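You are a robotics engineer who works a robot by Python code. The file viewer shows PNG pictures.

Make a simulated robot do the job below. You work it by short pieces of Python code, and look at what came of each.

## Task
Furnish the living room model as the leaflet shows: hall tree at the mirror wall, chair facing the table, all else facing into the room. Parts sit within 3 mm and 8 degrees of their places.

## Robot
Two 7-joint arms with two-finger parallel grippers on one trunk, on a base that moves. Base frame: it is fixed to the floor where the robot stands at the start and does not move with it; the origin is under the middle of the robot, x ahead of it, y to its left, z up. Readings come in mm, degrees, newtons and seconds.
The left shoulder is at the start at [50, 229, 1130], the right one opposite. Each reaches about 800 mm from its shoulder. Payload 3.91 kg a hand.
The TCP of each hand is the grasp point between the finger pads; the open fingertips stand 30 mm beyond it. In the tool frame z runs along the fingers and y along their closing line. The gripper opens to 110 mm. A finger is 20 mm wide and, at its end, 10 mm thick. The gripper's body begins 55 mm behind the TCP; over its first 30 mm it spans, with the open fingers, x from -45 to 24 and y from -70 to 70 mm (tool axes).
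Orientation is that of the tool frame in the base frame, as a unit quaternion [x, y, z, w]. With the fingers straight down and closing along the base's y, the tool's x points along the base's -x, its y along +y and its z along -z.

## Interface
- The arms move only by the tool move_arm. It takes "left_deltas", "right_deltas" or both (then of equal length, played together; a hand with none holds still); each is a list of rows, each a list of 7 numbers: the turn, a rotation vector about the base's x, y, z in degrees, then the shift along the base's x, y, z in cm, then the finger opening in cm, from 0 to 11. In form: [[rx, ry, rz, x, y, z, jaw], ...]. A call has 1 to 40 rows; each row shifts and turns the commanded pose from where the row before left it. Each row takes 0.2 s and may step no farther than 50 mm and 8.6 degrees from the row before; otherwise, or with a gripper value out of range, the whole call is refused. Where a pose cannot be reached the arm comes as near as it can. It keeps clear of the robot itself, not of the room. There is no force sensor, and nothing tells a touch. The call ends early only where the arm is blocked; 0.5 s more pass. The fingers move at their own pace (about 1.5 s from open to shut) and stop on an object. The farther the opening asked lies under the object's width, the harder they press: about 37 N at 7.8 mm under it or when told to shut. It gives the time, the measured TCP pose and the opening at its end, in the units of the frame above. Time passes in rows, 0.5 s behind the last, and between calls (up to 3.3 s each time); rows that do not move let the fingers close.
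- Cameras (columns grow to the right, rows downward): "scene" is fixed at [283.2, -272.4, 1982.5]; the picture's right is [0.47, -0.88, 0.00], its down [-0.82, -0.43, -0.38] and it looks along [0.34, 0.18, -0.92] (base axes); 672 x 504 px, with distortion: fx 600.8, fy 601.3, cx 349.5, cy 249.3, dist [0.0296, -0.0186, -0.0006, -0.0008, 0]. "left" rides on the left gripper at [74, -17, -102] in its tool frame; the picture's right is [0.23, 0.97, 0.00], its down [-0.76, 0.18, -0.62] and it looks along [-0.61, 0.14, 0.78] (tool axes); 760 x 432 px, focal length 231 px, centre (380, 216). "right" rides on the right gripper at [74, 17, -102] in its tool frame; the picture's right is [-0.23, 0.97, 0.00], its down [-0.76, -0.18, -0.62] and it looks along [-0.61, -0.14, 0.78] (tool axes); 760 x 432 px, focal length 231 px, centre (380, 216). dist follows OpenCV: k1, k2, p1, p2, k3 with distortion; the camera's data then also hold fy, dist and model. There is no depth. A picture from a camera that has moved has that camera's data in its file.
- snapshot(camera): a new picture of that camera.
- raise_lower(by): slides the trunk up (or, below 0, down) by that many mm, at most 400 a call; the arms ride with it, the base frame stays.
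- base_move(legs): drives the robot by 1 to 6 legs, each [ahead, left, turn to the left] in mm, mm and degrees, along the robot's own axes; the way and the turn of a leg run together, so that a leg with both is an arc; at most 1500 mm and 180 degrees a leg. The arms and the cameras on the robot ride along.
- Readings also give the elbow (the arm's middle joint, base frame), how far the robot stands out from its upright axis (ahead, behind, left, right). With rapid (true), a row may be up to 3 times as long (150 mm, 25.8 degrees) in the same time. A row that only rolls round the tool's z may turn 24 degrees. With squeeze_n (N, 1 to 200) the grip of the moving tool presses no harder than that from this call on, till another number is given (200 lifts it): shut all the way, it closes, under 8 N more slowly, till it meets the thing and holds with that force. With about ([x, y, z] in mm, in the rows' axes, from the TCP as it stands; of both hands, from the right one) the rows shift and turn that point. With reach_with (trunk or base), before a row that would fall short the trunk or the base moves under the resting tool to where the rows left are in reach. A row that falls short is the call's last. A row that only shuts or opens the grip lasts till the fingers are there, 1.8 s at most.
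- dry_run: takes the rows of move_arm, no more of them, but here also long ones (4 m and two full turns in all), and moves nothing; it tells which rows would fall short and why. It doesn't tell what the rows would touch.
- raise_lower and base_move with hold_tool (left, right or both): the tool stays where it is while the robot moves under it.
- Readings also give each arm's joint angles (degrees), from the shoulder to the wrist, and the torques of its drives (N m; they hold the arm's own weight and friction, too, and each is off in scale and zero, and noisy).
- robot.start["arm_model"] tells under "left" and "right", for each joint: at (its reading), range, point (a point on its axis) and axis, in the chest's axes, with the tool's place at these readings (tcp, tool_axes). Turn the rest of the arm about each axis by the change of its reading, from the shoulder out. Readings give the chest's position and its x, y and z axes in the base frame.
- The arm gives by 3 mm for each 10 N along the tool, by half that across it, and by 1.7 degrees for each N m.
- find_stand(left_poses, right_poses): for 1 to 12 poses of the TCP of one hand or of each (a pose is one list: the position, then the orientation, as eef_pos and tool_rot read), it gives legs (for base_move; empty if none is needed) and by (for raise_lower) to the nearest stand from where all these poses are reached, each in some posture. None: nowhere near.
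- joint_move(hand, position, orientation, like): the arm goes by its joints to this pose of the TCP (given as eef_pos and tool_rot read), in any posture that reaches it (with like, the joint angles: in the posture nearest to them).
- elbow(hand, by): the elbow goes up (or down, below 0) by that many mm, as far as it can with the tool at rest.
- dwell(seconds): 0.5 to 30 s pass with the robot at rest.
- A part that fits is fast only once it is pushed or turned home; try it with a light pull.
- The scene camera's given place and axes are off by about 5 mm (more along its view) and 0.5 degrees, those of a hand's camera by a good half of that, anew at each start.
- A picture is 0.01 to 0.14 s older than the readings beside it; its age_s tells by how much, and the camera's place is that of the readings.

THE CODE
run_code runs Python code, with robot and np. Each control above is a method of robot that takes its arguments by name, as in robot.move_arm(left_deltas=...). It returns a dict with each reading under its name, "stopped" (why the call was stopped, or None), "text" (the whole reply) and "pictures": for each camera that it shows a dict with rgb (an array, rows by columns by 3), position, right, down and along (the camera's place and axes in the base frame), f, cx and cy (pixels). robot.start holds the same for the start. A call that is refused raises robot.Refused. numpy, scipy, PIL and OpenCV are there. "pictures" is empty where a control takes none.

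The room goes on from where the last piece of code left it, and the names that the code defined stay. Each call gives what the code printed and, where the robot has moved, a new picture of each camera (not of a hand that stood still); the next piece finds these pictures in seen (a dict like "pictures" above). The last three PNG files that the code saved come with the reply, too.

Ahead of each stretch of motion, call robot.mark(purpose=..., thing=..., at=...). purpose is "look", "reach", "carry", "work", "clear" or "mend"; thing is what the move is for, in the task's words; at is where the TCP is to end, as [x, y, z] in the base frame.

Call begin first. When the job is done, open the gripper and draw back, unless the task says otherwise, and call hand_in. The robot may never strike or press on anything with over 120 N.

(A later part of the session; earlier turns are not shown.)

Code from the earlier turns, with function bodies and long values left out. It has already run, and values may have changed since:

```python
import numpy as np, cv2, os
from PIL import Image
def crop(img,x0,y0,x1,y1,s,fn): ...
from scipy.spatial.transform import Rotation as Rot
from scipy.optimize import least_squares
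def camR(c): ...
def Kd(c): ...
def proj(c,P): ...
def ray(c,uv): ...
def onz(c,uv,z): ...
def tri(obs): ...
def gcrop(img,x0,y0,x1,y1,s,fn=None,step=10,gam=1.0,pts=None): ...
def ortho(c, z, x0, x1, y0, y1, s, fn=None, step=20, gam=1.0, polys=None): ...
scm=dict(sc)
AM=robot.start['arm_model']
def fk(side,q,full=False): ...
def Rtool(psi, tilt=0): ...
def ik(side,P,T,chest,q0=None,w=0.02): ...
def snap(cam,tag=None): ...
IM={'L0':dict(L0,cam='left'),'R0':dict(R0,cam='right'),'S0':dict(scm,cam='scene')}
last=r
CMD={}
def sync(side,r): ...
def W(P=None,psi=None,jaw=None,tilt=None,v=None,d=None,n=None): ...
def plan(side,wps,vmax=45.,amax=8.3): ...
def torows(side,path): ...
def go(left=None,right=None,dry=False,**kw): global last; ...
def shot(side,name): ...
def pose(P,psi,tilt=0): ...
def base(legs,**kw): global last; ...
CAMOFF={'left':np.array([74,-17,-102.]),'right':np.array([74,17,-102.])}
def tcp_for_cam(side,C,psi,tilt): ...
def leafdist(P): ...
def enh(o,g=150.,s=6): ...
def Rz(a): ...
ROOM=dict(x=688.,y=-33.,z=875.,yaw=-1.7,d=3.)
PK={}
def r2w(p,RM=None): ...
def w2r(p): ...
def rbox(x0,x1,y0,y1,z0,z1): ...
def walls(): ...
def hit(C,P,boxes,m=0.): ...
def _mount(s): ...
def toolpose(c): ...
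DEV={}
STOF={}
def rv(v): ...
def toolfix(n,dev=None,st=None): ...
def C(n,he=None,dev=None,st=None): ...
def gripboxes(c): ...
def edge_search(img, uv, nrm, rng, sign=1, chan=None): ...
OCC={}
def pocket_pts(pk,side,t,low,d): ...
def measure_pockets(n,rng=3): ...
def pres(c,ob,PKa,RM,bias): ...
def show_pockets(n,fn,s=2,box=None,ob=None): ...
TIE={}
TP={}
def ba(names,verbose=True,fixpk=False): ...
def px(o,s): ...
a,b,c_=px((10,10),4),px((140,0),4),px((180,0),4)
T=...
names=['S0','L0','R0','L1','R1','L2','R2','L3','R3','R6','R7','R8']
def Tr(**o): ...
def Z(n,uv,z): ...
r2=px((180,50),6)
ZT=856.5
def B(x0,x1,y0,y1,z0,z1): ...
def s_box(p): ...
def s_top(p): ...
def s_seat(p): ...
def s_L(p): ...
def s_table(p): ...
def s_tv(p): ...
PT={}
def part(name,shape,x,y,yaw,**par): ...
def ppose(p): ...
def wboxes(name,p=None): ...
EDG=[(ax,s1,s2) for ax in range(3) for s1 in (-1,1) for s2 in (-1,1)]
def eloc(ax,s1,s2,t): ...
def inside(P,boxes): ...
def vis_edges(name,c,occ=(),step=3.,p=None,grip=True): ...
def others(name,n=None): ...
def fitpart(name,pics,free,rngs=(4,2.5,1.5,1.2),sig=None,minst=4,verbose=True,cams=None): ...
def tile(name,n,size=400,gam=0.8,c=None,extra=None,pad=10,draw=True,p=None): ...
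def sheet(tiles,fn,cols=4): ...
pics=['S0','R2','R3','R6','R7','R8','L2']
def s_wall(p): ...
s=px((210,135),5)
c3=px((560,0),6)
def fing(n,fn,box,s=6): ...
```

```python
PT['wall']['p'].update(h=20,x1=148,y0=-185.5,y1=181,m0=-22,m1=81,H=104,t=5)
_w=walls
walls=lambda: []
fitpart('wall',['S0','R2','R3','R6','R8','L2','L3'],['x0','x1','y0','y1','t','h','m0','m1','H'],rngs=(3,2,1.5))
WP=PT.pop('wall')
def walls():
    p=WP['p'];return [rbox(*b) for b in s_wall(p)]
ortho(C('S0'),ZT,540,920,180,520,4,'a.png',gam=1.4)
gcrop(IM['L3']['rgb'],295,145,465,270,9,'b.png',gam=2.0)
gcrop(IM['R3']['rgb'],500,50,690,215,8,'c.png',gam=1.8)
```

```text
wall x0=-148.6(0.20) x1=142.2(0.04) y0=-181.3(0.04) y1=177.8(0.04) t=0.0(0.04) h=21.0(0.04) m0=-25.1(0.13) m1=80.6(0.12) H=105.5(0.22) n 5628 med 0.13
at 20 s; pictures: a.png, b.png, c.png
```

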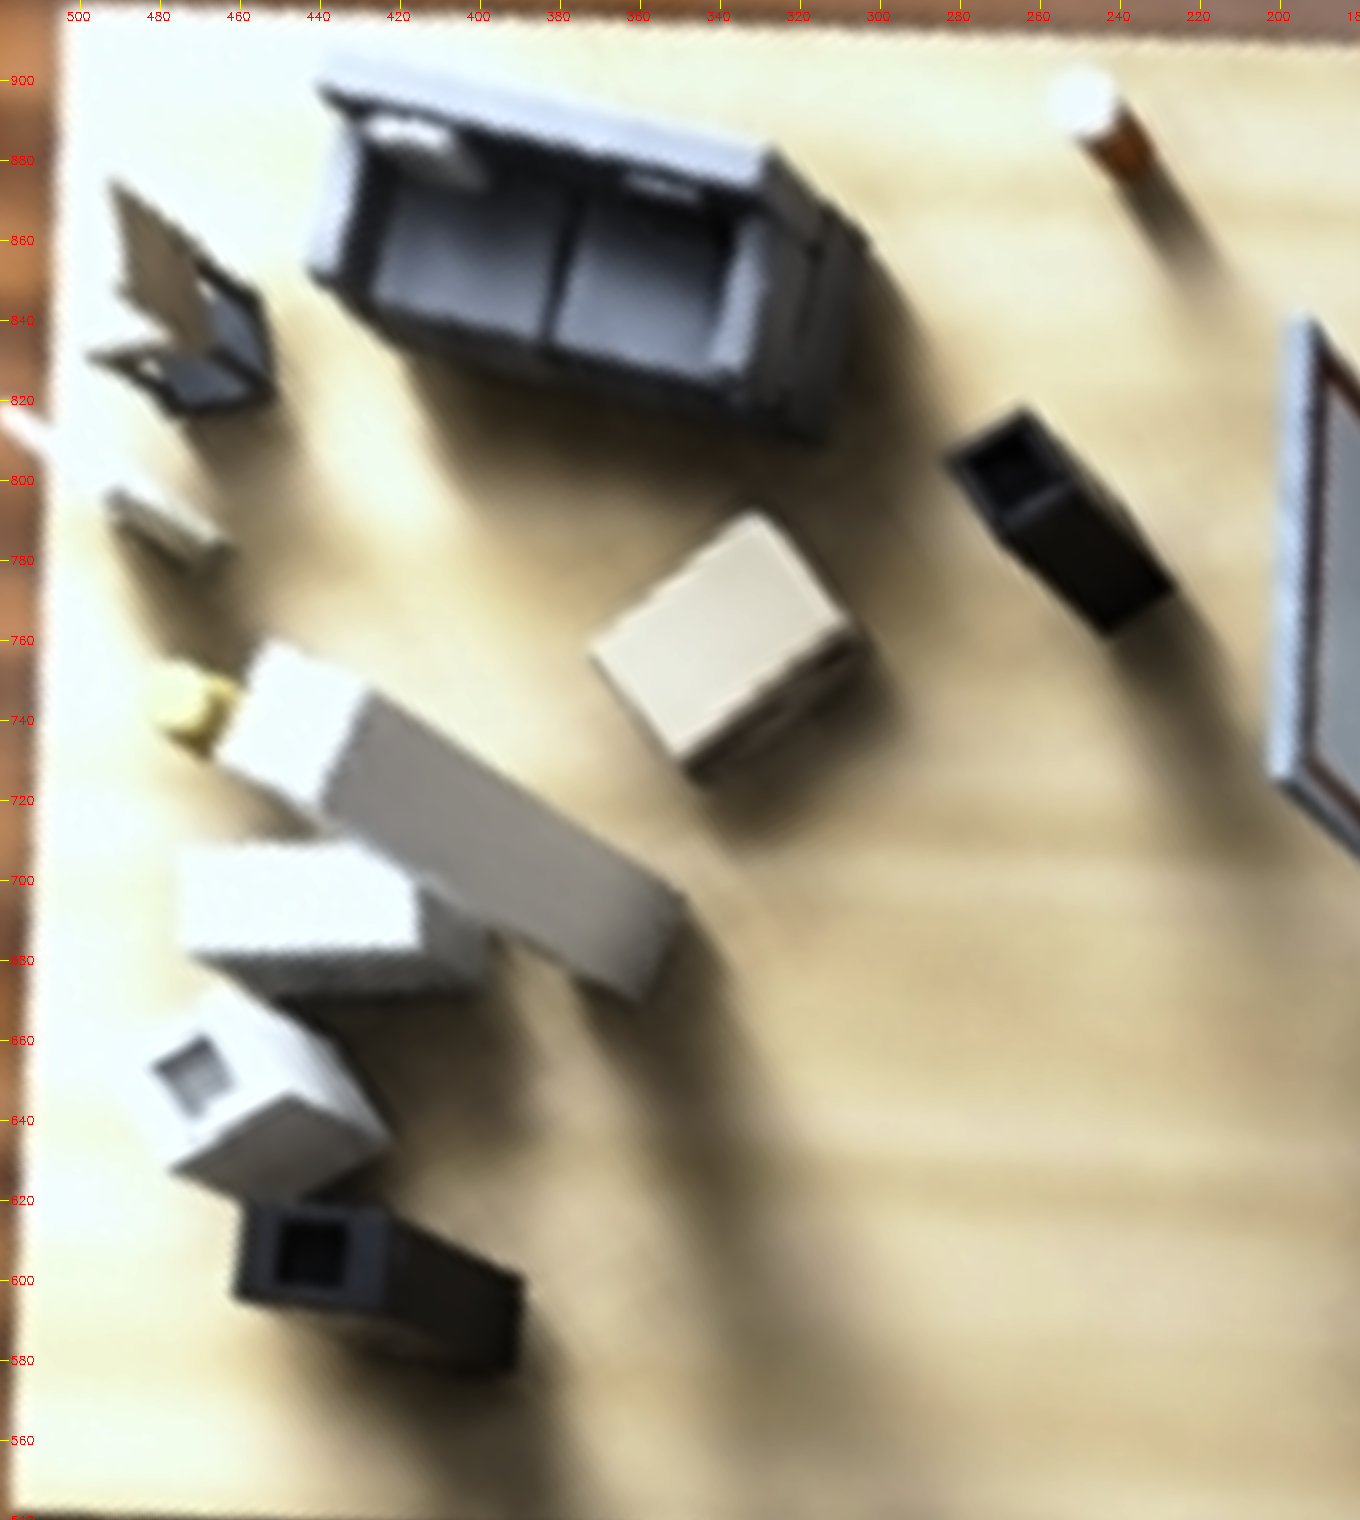

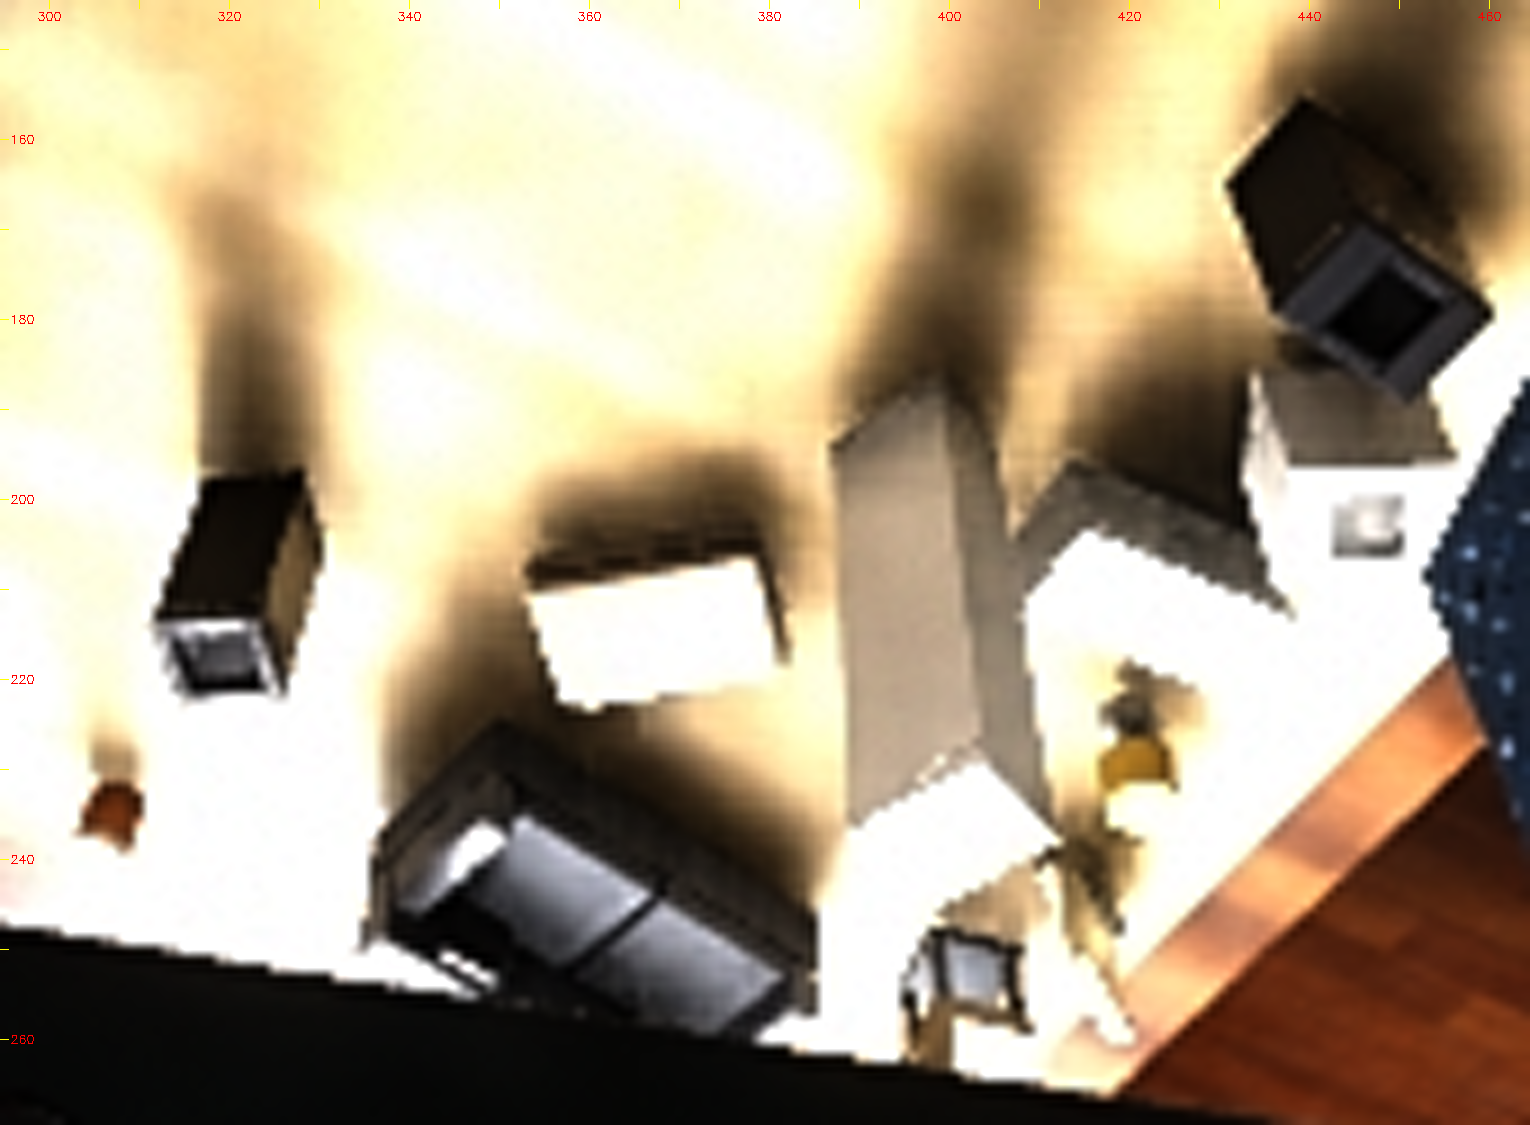

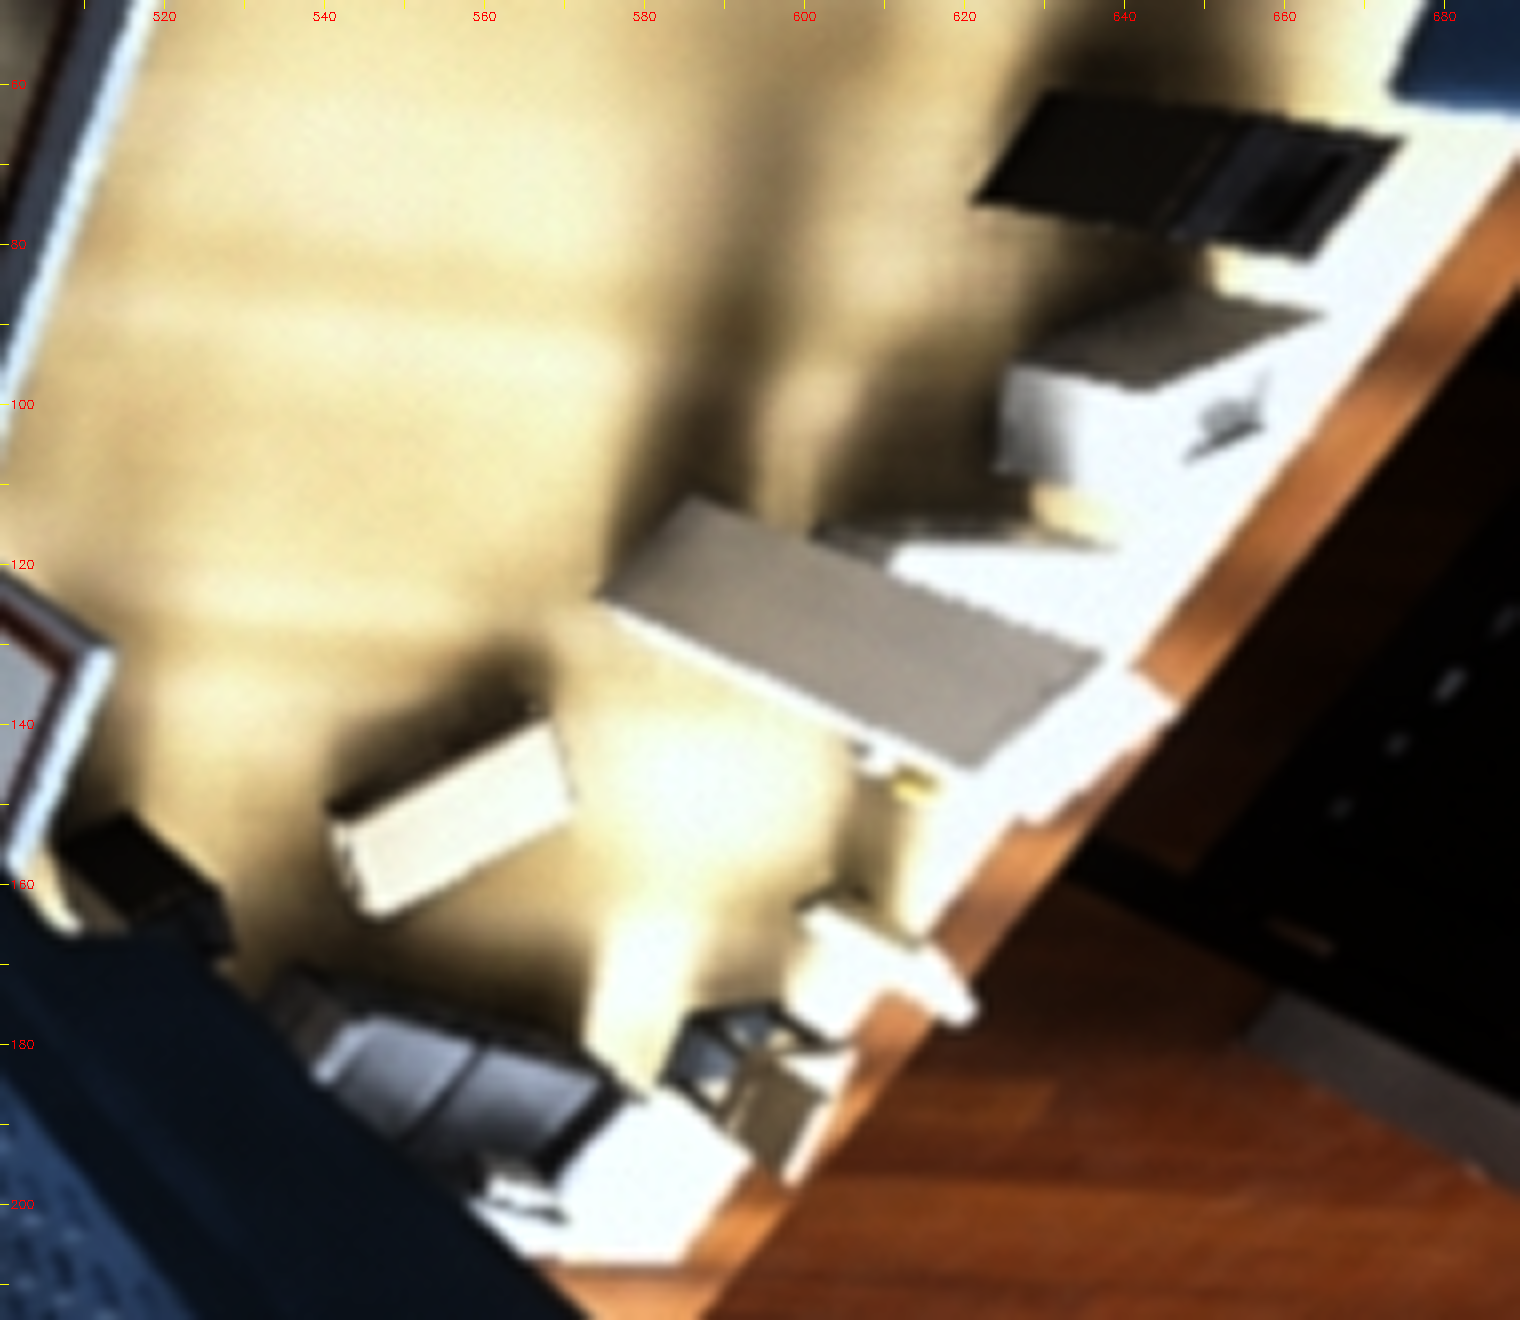

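```python
WP['p'].update(x0=-149,x1=146.5,y0=-185.5,y1=181.5,t=5,h=21,m0=-25,m1=81,H=105.5)
def s_chair(p):
    D,Wd=p['D']/2,p['W']/2
    return [B(-D,D,-Wd,Wd,0,p['hb']),B(-D+p['tb'],D,-Wd,Wd,p['hs']-p['tt'],p['hs']),B(-D,-D+p['tb'],-Wd,Wd,p['hs']-p['tt'],p['H'])]
part('sofa',s_seat,848,362,165.7,D=53.3,W=111,H=55,tb=13,ta=10,ha=36,hs=26)
part('ctable',s_box,756,336,-140,D=37.5,W=55.5,H=18)
part('spkS',s_box,775.7,241,126,D=23,W=23.3,H=58)
part('spkB',s_box,590.5,407.5,175,D=23.5,W=35,H=65)
part('night',s_box,638.3,444.6,31.5,D=29.3,W=35.4,H=50)
part('bench',s_box,684,426,-177,D=25,W=57.3,H=38)
part('bookL',s_box,688.6,365.6,63,D=24.5,W=29.8,H=129.4)
part('chair',s_chair,831,466,98,D=27.5,W=27,hb=2,hs=28,tt=4,tb=4,H=55)
pics=['S0','R0','R2','R3','L2','L3']
LP=['sofa','ctable','spkS','spkB','night','bench','bookL','chair']
for k in LP:
    fr=[a for a in PT[k]['p'] if a not in('z','rx','ry','hb','tt')]
    fitpart(k,pics,['x','y','yaw','H'],rngs=(3,2),verbose=False);fitpart(k,pics,fr,rngs=(2,1.5,1.2),sig=dict(D=.3,W=.3,tb=1))
sheet([tile(k,n,gam=1.3) for k in LP[:4] for n in ('S0','R2','L2','L3')],'a.png')
sheet([tile(k,n,gam=1.3) for k in LP[4:] for n in ('S0','R3','L2','L3')],'b.png')
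```

```text
sofa x=845.2(0.34) y=360.8(0.46) yaw=166.4(0.23) D=52.0(0.44) W=108.6(0.78) H=47.3(0.93) tb=10.9(0.48) ta=8.3(0.43) ha=38.5(0.51) hs=27.9(0.59) n 626 med 0.19
ctable x=762.3(0.30) y=340.3(0.34) yaw=-141.2(0.76) D=37.5(0.28) W=54.7(0.54) H=1.5(0.55) n 335 med 0.31
spkS x=775.7(0.26) y=240.7(0.21) yaw=123.4(0.79) D=23.0(0.20) W=21.9(0.56) H=54.5(0.49) n 342 med 0.12
spkB x=589.7(0.12) y=407.5(0.35) yaw=174.3(0.34) D=23.2(0.17) W=35.0(0.32) H=67.1(0.50) n 459 med 0.22
night x=637.3(0.22) y=445.4(0.42) yaw=30.6(0.63) D=30.2(0.52) W=35.4(0.27) H=51.9(0.49) n 334 med 0.24
bench x=685.1(0.23) y=427.1(0.45) yaw=-178.9(0.43) D=27.1(0.34) W=57.5(0.83) H=28.4(0.45) n 371 med 0.18
bookL x=687.1(0.19) y=365.3(0.31) yaw=64.1(0.37) D=26.0(0.59) W=29.4(0.15) H=129.7(0.28) n 803 med 0.22
chair x=830.2(0.27) y=466.7(0.37) yaw=93.0(0.86) D=30.8(0.56) W=27.0(0.25) hs=31.5(0.41) tb=-0.1(0.40) H=57.4(0.44) n 395 med 0.25
at 20 s; pictures: a.png, b.png
```

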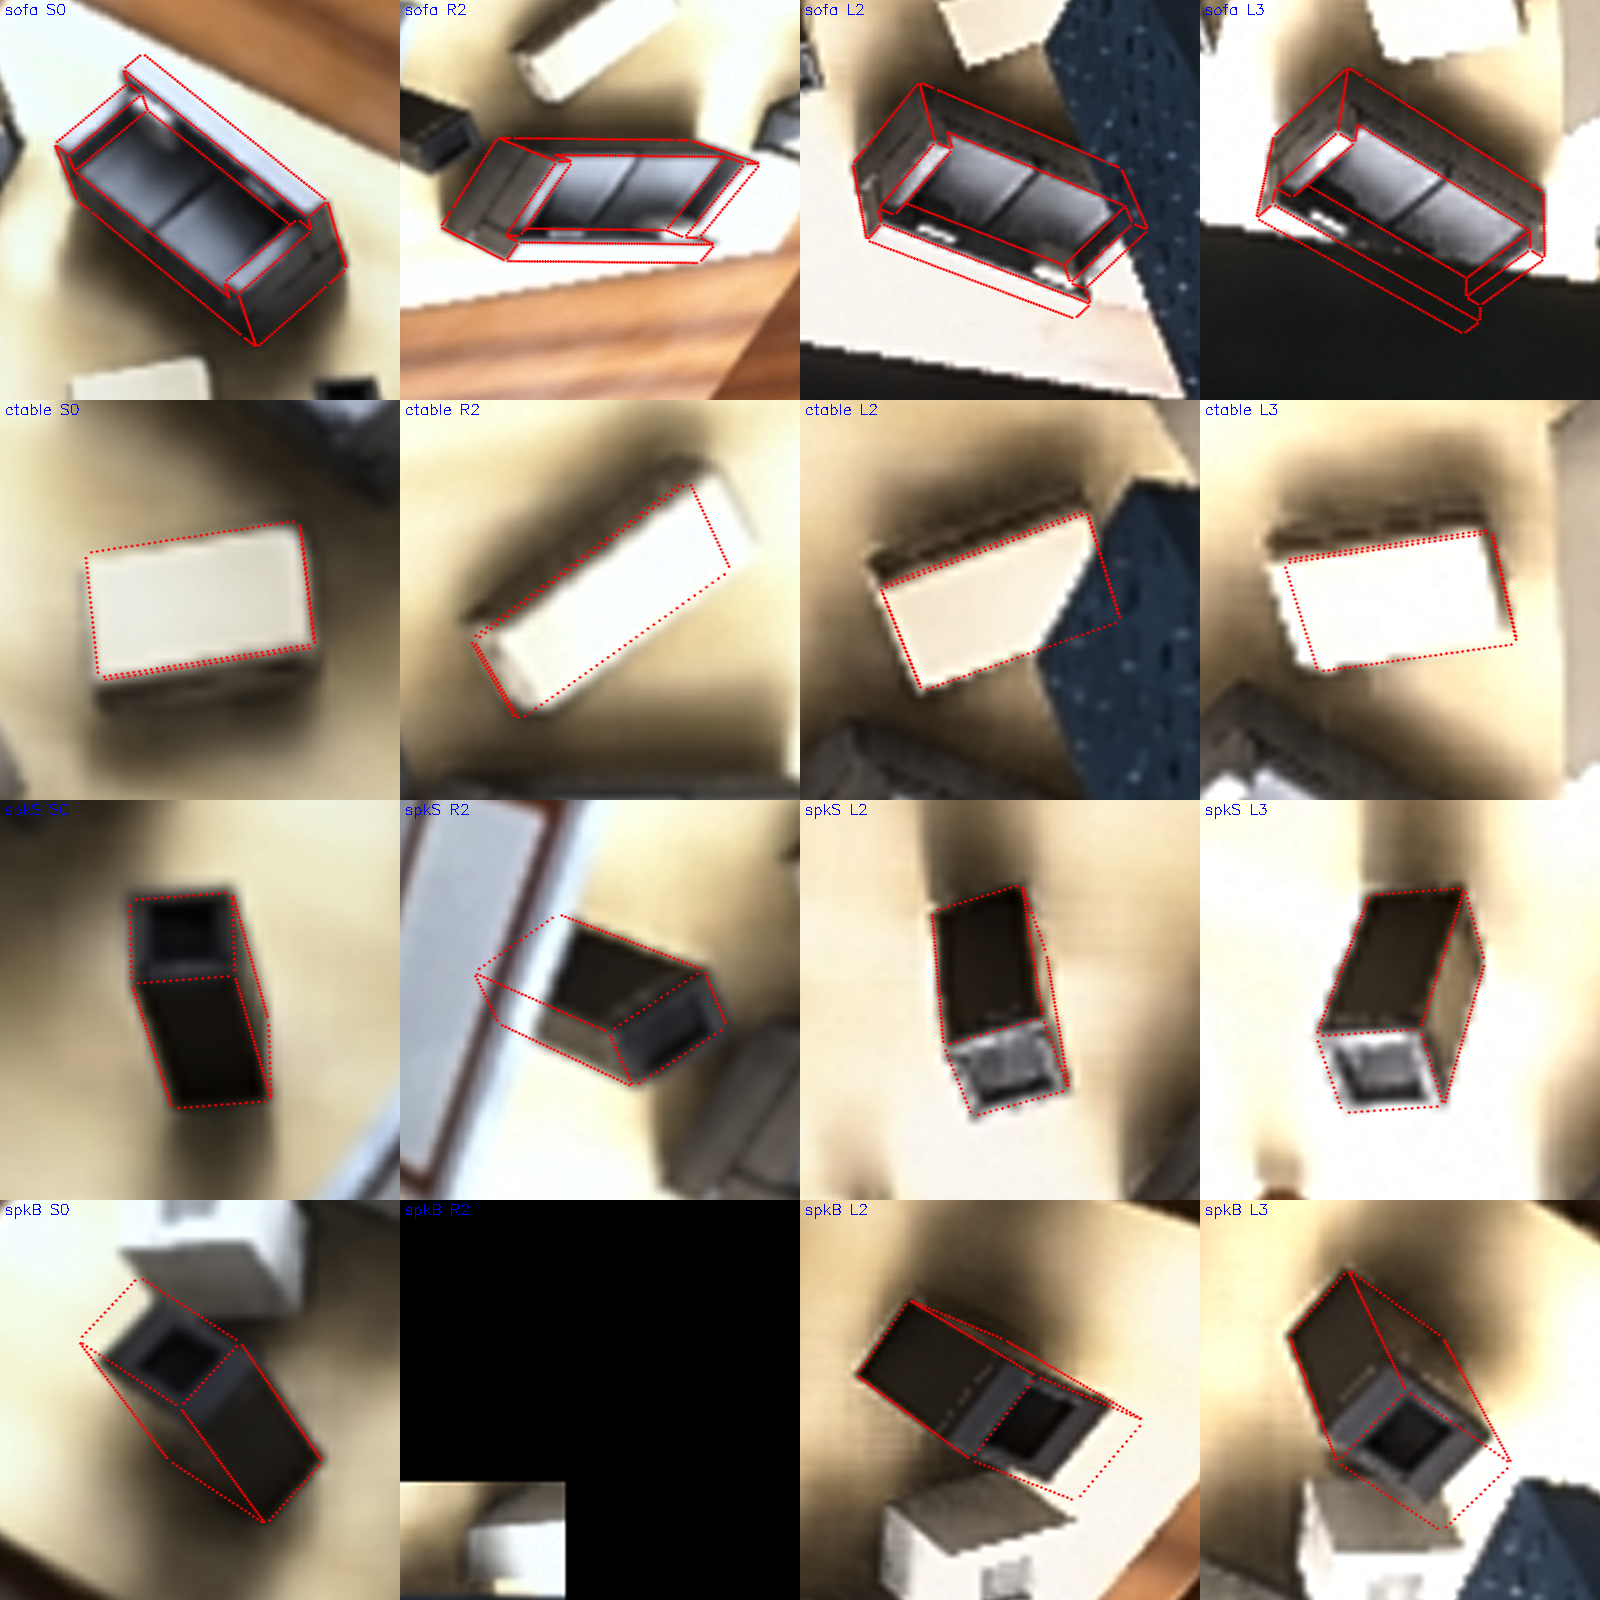

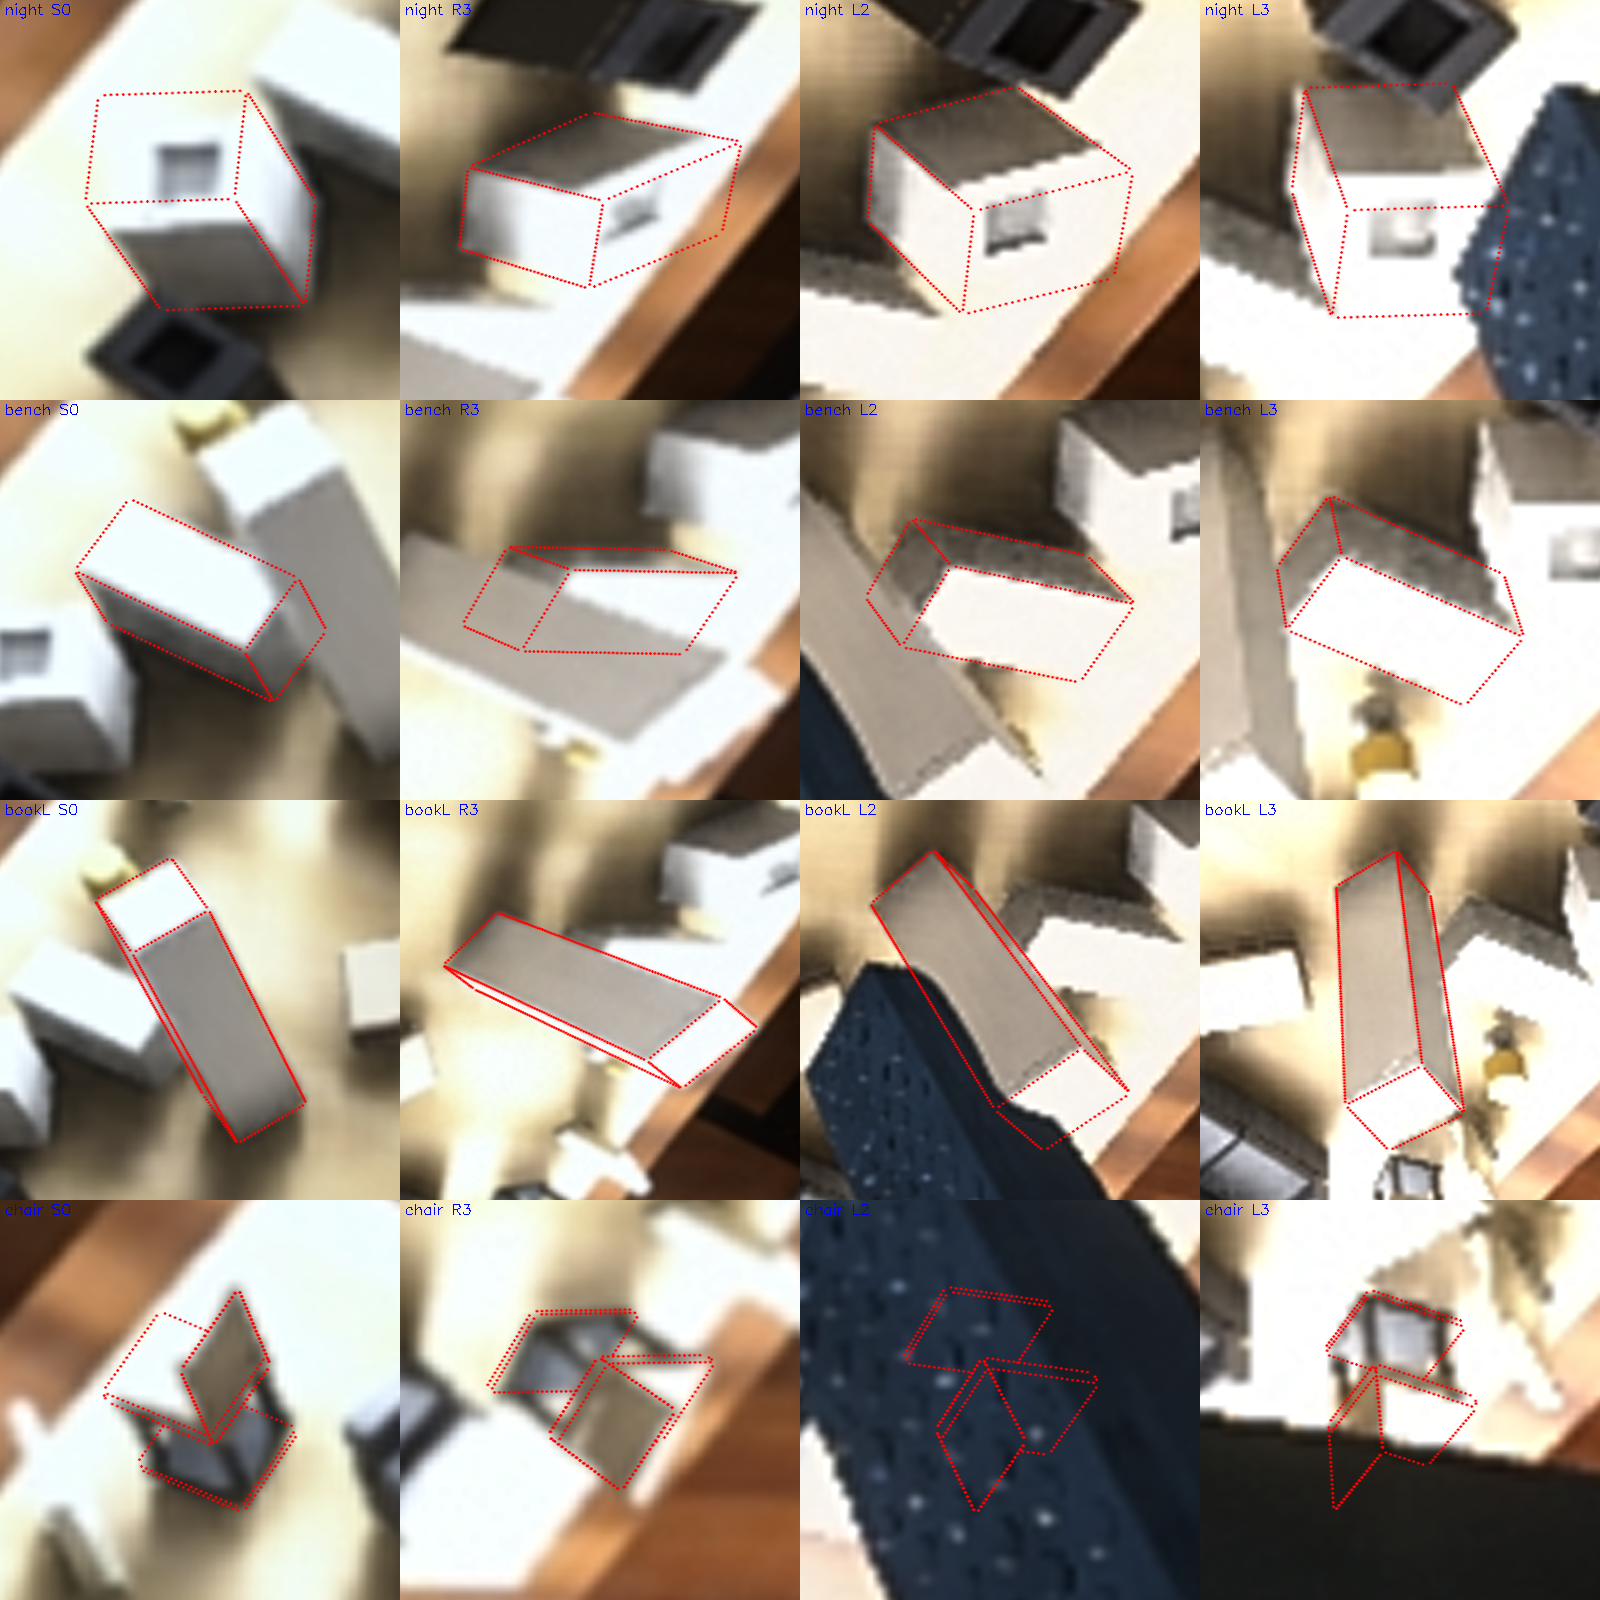

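```python
PT['ctable']['p'].update(x=757,y=336,H=11,D=37.5,W=55.5);PT['spkB']['p'].update(H=55);PT['night']['p'].update(H=42);PT['chair']['p'].update(D=27.5,tb=4,x=830,y=466)
for k in ('ctable','spkB','night'): fitpart(k,pics,['x','y','yaw','H'],rngs=(2,1.5,1.2))
part('frame',s_box,781,474,-60,D=14,W=32,H=42);part('lampY',s_box,728,446,0,D=17,W=17,H=30);part('candle',s_box,879,237,0,D=17,W=17,H=28);part('plant',s_box,731,-322,0,D=20,W=20,H=32)
PT['tv']['p'].update(t=5,hb=4,h0=6,H=42,D=14)
def gboxes_tool(side,jaw):
    w=jaw/2;cy=CAMOFF[side][1]
    return {'tip+':B(-10,10,w,w+10,0,30),'tip-':B(-10,10,-w-10,-w,0,30),'fin+':B(-12,12,w,w+17,-55,0),'fin-':B(-12,12,-w-17,-w,-55,0),
      'body':B(-45,24,-70,70,-85,-55),'upper':B(-52,45,-75,75,-200,-85),'cam':B(52,100,cy-24,cy+24,-140,-84)}
def bpts(b,st=4.):
    ax=[np.linspace(b[2*i],b[2*i+1],max(2,int((b[2*i+1]-b[2*i])/st)+1)) for i in range(3)]
    G=np.stack(np.meshgrid(*ax,indexing='ij'),-1).reshape(-1,3)
    return G[((np.abs(G-b[0::2])<1e-6)|(np.abs(G-b[1::2])<1e-6)).any(1)]
def sdist(P,box):
    c,R,hf=box;q=np.abs((P-c)@R)-hf
    return (np.linalg.norm(np.maximum(q,0),axis=1)+np.minimum(q.max(1),0)).min()
def obstacles(skip=()):
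    O=[(k,b) for k in PT if k not in skip for b in wboxes(k)]
    O+=[('wall%d'%i,b) for i,b in enumerate(walls())]+[('floor',rbox(-149,146.5,-185.5,181.5,-18,0)),('mat',(np.array([800,-30,ZT-20]),np.eye(3),np.array([290,600,20.])))]
    Rl=Rz(-2.4)@Rot.from_euler('y',32,degrees=True).as_matrix()
    O.append(('leaflet',(np.array([919,-184,855.])+Rl@np.array([3,0,150.]),Rl,np.array([5,210,152.]))))
    return O
def clearance(side,P,psi,tilt,jaw,skip=(),lim=25,held=None,quiet=False):
    R=Rtool(psi,tilt);res={}
    G={g:np.array(P)+bpts(b)@R.T for g,b in gboxes_tool(side,jaw).items()}
    if held is not None:
        G['held']=np.array(P)+held@R.T
    for k,bx in obstacles(skip):
        if np.linalg.norm((bx[0]-P)[:2])-np.linalg.norm(bx[2][:2])>220: continue
        for g,pts in G.items():
            d=sdist(pts,bx)
            if d<lim and d<res.get(k,(1e9,))[0]: res[k]=(round(float(d),1),g)
    if not quiet: print('   clear',sorted(res.items(),key=lambda t:t[1][0]))
    return res
FACE={'bookL':180,'sofa':180,'bookR':180,'sideW':180,'otto':180,'ctable':180,'arm':-90,'night':-90,'hall':-90,'table':90,'chair':90,'bench':0,'spkS':0,'spkB':90,'sideD':90}
def dest(k):
    P=r2w([PK[k][0],PK[k][1],-ROOM['d']]);return dict(x=P[0],y=P[1],z=P[2],yaw=FACE[k]+ROOM['yaw'],rx=0.,ry=0.)
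def chestpose(): return np.array(last['chest position'],float),np.array(last['chest axes'],float).T
def ikw(side,P,psi,tilt,q0=None,chest=None):
    cp,cR=chest or chestpose()
    m=AM[side];lo,hi=np.array(m['range']).T.copy();lo[6]-=200;hi[6]+=200
    q0=np.array(last[side+'_joint angles'] if q0 is None else q0,float)
    q0[6]=np.clip((psi-140) if side=='left' else (-psi-140),lo[6]+1,hi[6]-1)
    T=cR.T@Rtool(psi,tilt);Pc=cR.T@(np.array(P)-cp);q0=np.clip(q0,lo+.1,hi-.1)
    def f(q):
        p,t,pts=fk(side,q,True)
        return np.r_[p-Pc,Rot.from_matrix(t@T.T).as_rotvec()*300,0.002*(q-q0),0.02*(pts[3][2]-0.45*(pts[5][2])-0)]
    r=least_squares(f,q0,bounds=(lo,hi));return r.x.round().astype(int),round(float(np.linalg.norm(r.fun[:6])),1)
def tcp_at(pose,g,psi,tilt):
    # g: place of the middle of the fingertips in the part's frame
    o,R=ppose(pose);return o+R@np.array(g,float)-Rtool(psi,tilt)@np.array([0,0,30.])
def survey(side,k,g,psi_p,psi_d,tilt,jo,jr,chest=None,d=None):
    p=PT[k]['p'];d=d or dest(k)
    P=tcp_at(p,g,psi_p,tilt);print(k,'pick',P.round(),psi_p,ikw(side,P,psi_p,tilt,chest=chest));clearance(side,P,psi_p,tilt,jo,skip=[k])
    P=tcp_at(d,g,psi_d,tilt);print(k,'dest',P.round(),psi_d,ikw(side,P,psi_d,tilt,chest=chest));clearance(side,P,psi_d,tilt,jr,skip=[k])
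survey('right','otto',(5,0,10),-189.4,-181.9,0,57,51)
survey('right','otto',(3,0,10),-189.4,-181.9,8,57,51)
survey('right','arm',(-6,0,18),-252.3,-271.9,15,72,64)
survey('right','arm',(-6,0,18),-252.3,-271.9,25,72,64)
survey('right','arm',(-6,0,18),-72.3,-91.9,-30,72,64)
survey('right','sideW',(0,5,29),-136.8,-271.9,0,42,36)
survey('right','bookR',(0,0,75),-122.9,-181.9,0,44,38)
survey('right','bookR',(0,0,75),-32.9,-91.9,0,40,33)
survey('right','bookR',(0,0,75),-212.9,-271.9,0,40,33)
```

```text
ctable x=754.3(0.30) y=333.3(0.28) yaw=-140.5(0.55) H=15.0(0.48) n 387 med 0.25
spkB x=589.6(0.10) y=407.1(0.24) yaw=174.4(0.32) H=55.3(0.34) n 495 med 0.20
night x=637.2(0.17) y=445.0(0.32) yaw=30.7(0.48) H=40.3(0.41) n 356 med 0.23
otto pick [ 825. -496.  896.] -189.4 (array([ 69,  63, -80,  43, -90,  77,   4]), 0.0)
   clear [('hall', (3.9, 'upper')), ('sideD', (6.7, 'fin+')), ('mat', (10.0, 'tip+'))]
otto dest [736.   5. 910.] -181.9 (array([ 81,  26, -96,  82, -97,  79,  74]), 0.0)
   clear [('floor', (5.7, 'tip-')), ('mat', (23.9, 'tip-'))]
otto pick [ 828. -496.  896.] -189.4 (array([  76,   48, -100,   15,  -73,   84,  -10]), 0.0)
   clear [('sideD', (8.5, 'fin+')), ('mat', (8.6, 'tip+')), ('hall', (19.4, 'upper'))]
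otto dest [742.   5. 910.] -181.9 (array([ 81,  23, -95,  73, -88,  82,  66]), 0.0)
   clear [('floor', (4.3, 'tip+')), ('mat', (22.5, 'tip-'))]
arm pick [ 556. -502.  903.] -252.3 (array([ 110,  118, -122,  100,  -87,   83,   70]), 0.0)
   clear [('mat', (15.4, 'tip+'))]
arm dest [735. 111. 917.] -271.9 (array([ 81,  16, -97,  73, -91,  64, 164]), 0.0)
   clear [('wall3', (2.3, 'body')), ('floor', (11.1, 'tip+')), ('wall0', (13.0, 'tip+'))]
arm pick [ 557. -506.  902.] -252.3 (array([ 114,  116, -126,   90,  -78,   87,   63]), 0.0)
   clear [('mat', (13.8, 'tip-'))]
arm dest [734. 106. 916.] -271.9 (array([ 80,  22, -97,  79, -90,  54, 162]), 0.0)
   clear [('floor', (9.5, 'tip-')), ('wall0', (13.6, 'tip+')), ('wall3', (13.9, 'tip-'))]
arm pick [ 558. -509.  900.] -72.3 (array([ 118,  115, -130,   85,  -74,   90, -121]), 0.0)
   clear [('mat', (13.0, 'tip+'))]
arm dest [734. 104. 914.] -91.9 (array([ 79,  25, -97,  81, -88,  48, -20]), 0.0)
   clear [('floor', (8.7, 'tip-')), ('wall0', (14.0, 'tip+')), ('wall3', (14.2, 'tip+'))]
sideW pick [ 641. -339.  916.] -136.8 (array([ -15,   82,   -1,  117, -104,   80,   -1]), 0.0)
   clear [('bookR', (18.5, 'body'))]
sideW dest [ 814. -163.  929.] -271.9 (array([ 80,  45, -91,  76, -95,  81, 139]), 0.0)
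   clear [('wall2', (3.7, 'tip-')), ('floor', (24.7, 'tip-'))]
bookR pick [ 552. -359.  962.] -122.9 (array([ 101,  111, -112,  135, -101,   85,  -17]), 0.0)
   clear []
bookR dest [818. -56. 975.] -181.9 (array([ 86,  29, -92,  69, -92,  86,  56]), 0.0)
   clear []
bookR pick [ 552. -359.  962.] -32.9 (array([ 101,  111, -112,  135, -101,   85, -107]), 0.0)
   clear []
bookR dest [818. -56. 975.] -91.9 (array([ 86,  29, -92,  69, -92,  86, -34]), 0.0)
   clear []
bookR pick [ 552. -359.  962.] -212.9 (array([ 101,  111, -112,  135, -101,   85,   73]), 0.0)
   clear []
bookR dest [818. -56. 975.] -271.9 (array([ 86,  29, -92,  69, -92,  86, 146]), 0.0)
   clear []
at 20 s; pictures: none, as the robot has not moved
```

```python
CURST=2
def keep(side,name):
    c=shot(side,name);STOF[name]=CURST
    c['state']={k:{a:PT[k]['p'][a] for a in('x','y','z','yaw','rx','ry')} for k in PT};return c
def yaw_of(R,psi0,tilt):
    # yaw of a measured tool frame, from its closing axis
    a=np.degrees(np.arctan2(-R[0,1],R[1,1]));return psi0+(a-psi0+180)%360-180
def aim(side,k,n,g,free=('x','y','yaw'),rngs=(4,2.5,1.5,1.2),show=True,sig=None):
    fitpart(k,[n],list(free),rngs=rngs,sig=sig or dict(x=1.5,y=1.5,z=.8,yaw=1.5))
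    c=C(n);cm=CMD[side];p=PT[k]['p']
    ps=yaw_of(c['R'],cm['psi'],cm['tilt']);dpsi=(p['yaw']-ps+45)%90-45
    T=tcp_at(p,g,ps+dpsi,cm['tilt']);d=T-c['P']
    print('tool',c['P'].round(1),round(ps,2),'-> shift',d.round(1),'dpsi %.2f'%dpsi,' tool-cmd',(c['P']-cm['P']).round(1))
    if show: sheet([tile(k,n,700,draw=False,pad=25),tile(k,n,700,pad=25)],'a.png',2)
    return d,dpsi
k='otto';g=(7,0,12);T=tcp_at(PT[k]['p'],g,-189.4,2);print(T);clearance('right',T,-189.4,2,57,skip=[k])
robot.mark(purpose='reach',thing='ottoman',at=list(T))
wp=[W((800,-480,1045),psi=-189.4,tilt=2,jaw=57),W((T[0],T[1],1020)),W((T[0],T[1],940),v=35)]
go(right=wp,dry=True)
go(right=wp)
keep('right','R9');d,dp=aim('right',k,'R9',g)
```

```text
[ 828.47754641 -496.56107988  898.48172481]
   clear [('sideD', (9.1, 'fin+')), ('hall', (10.8, 'upper')), ('mat', (11.7, 'tip-'))]
7 rows every row is in reach
right cmd [ 828.5 -496.6  940. ] psi -189.4 err [-0.8  0.2  2.1] [ 0.06 -0.17  0.22] open 56.8 q [ 81  63 -93  43 -85  82   3] chest z 1209.4
  > right joints allow a turn about the tool's z of: [170.0, -170.0]
otto x=820.8(0.12) y=-496.1(0.14) yaw=-9.9(0.46) n 76 med 0.34
tool [ 827.6 -496.1  941.9] -189.21 -> shift [  1.2  -1.4 -43.4] dpsi -0.65  tool-cmd [-0.9  0.5  1.9]
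at 22 s; pictures: scene, right, a.png
```

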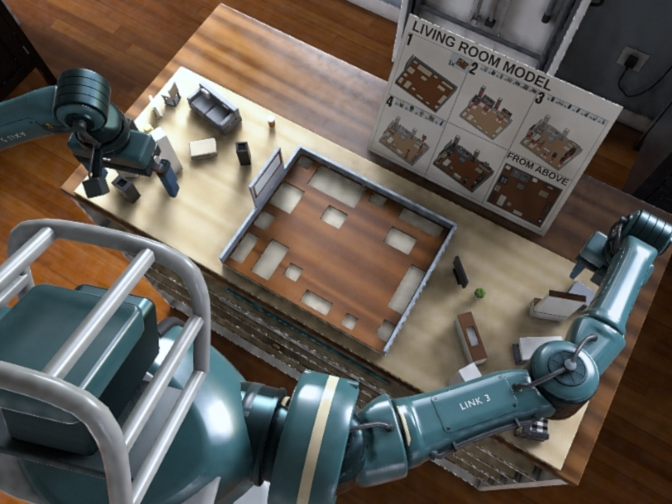

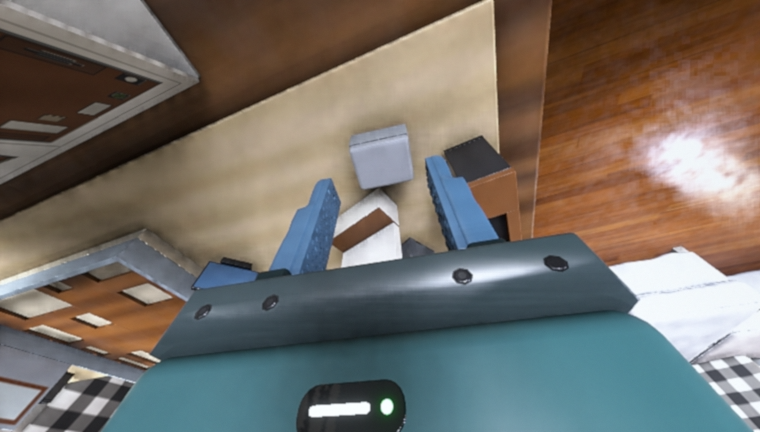

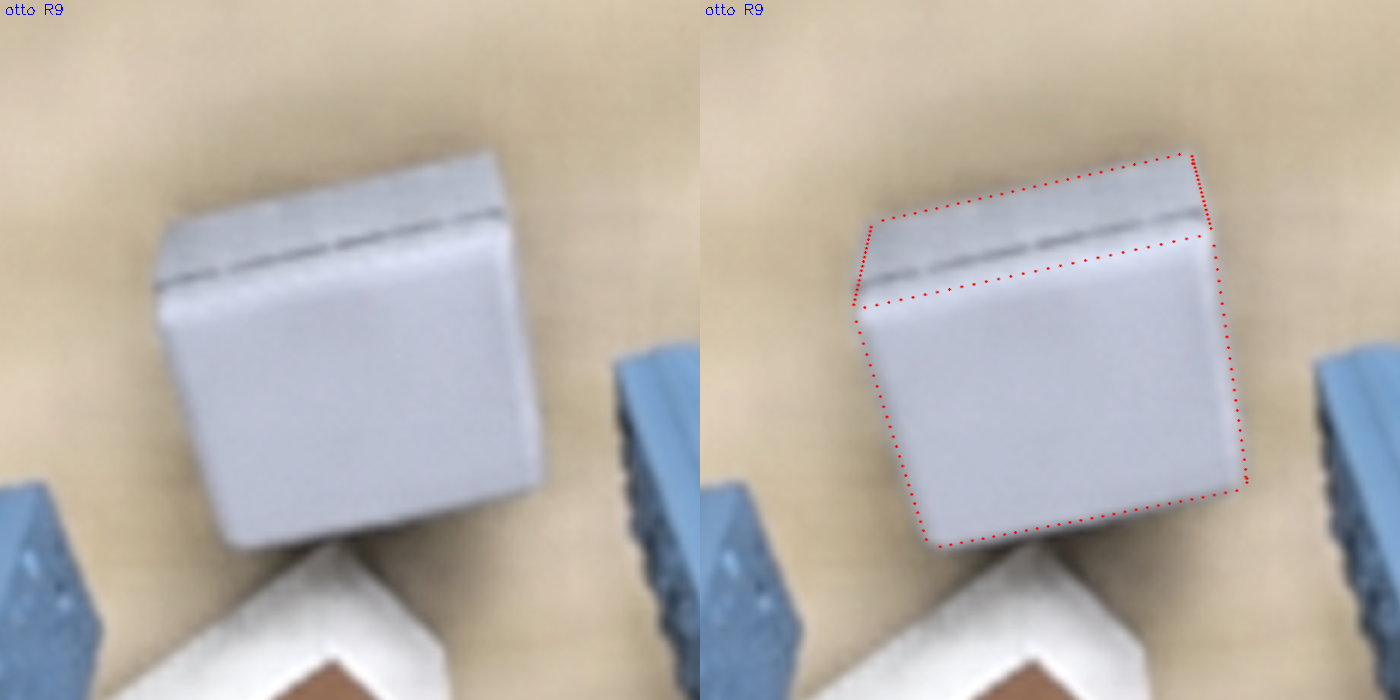

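```python
HELD={}
def grab(side,k,d,dp,width,name,sq=15,v=22):
    cm=CMD[side];T=cm['P']+d
    robot.mark(purpose='reach',thing=NAME[k],at=[float(x) for x in T])
    dz=d[2];mid=cm['P']+np.array([d[0],d[1],dz*0.45])
    go(**{side:[W(mid,psi=cm['psi']+dp,v=v),W(T-np.array([0,0,dz*0.12]),v=v),W(T),W(n=1),W(jaw=max(0,width-12))]},squeeze_n=sq)
    keep(side,name)
NAME={'otto':'ottoman','arm':'armchair','sideW':'white sideboard','bookR':'bookcase','bookL':'bookcase','sofa':'sofa','ctable':'coffee table','night':'side table','hall':'hall tree','table':'table','chair':'chair','bench':'low white cabinet','spkS':'small dark stand','spkB':'wide dark stand','sideD':'dark sideboard','tv':'TV','plant':'plant','frame':'picture frame','lampY':'lamp','candle':'candle'}
def sethold(side,k,n):
    c=C(n);o,R=ppose(PT[k]['p']);HELD[side]=dict(k=k,t=c['R'].T@(o-c['P']),R=c['R'].T@R)
    print('in hand',HELD[side]['t'].round(2),'part axes in tool',np.degrees(Rot.from_matrix(HELD[side]['R']).as_rotvec()).round(1))
def held_pose(side,P,R):
    h=HELD[side];o=P+R@h['t'];Rp=R@h['R'];yaw=np.degrees(np.arctan2(Rp[1,0],Rp[0,0]));e=np.degrees(Rot.from_matrix(Rz(-yaw)@Rp).as_rotvec())
    return dict(x=o[0],y=o[1],z=o[2],yaw=yaw+e[2],rx=e[0],ry=e[1])
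d[2]-=2
grab('right','otto',d,dp,43,'R10')
fitpart('otto',['R10'],['x','y','yaw'],rngs=(3,2,1.2),sig=dict(x=1.5,y=1.5,yaw=1.5));sethold('right','otto','R10')
sheet([tile('otto','R10',700,draw=False,pad=25),tile('otto','R10',700,pad=25)],'a.png',2)
```

```text
right cmd [ 829.7 -498.   894.6] psi -190.0 err [-1.2  1.3  0.6] [ 0.04 -0.16 -0.05] open 43.7 q [ 75  60 -92  37 -82  76   1] chest z 1209.4
  > right joints allow a turn about the tool's z of: [170.0, -170.0]
otto x=821.1(0.13) y=-495.3(0.35) yaw=-9.9(0.61) n 41 med 0.18
in hand [-6.31  0.2  39.21] part axes in tool [179.9  -0.3  -2.8]
at 24 s; pictures: scene, right, a.png
```

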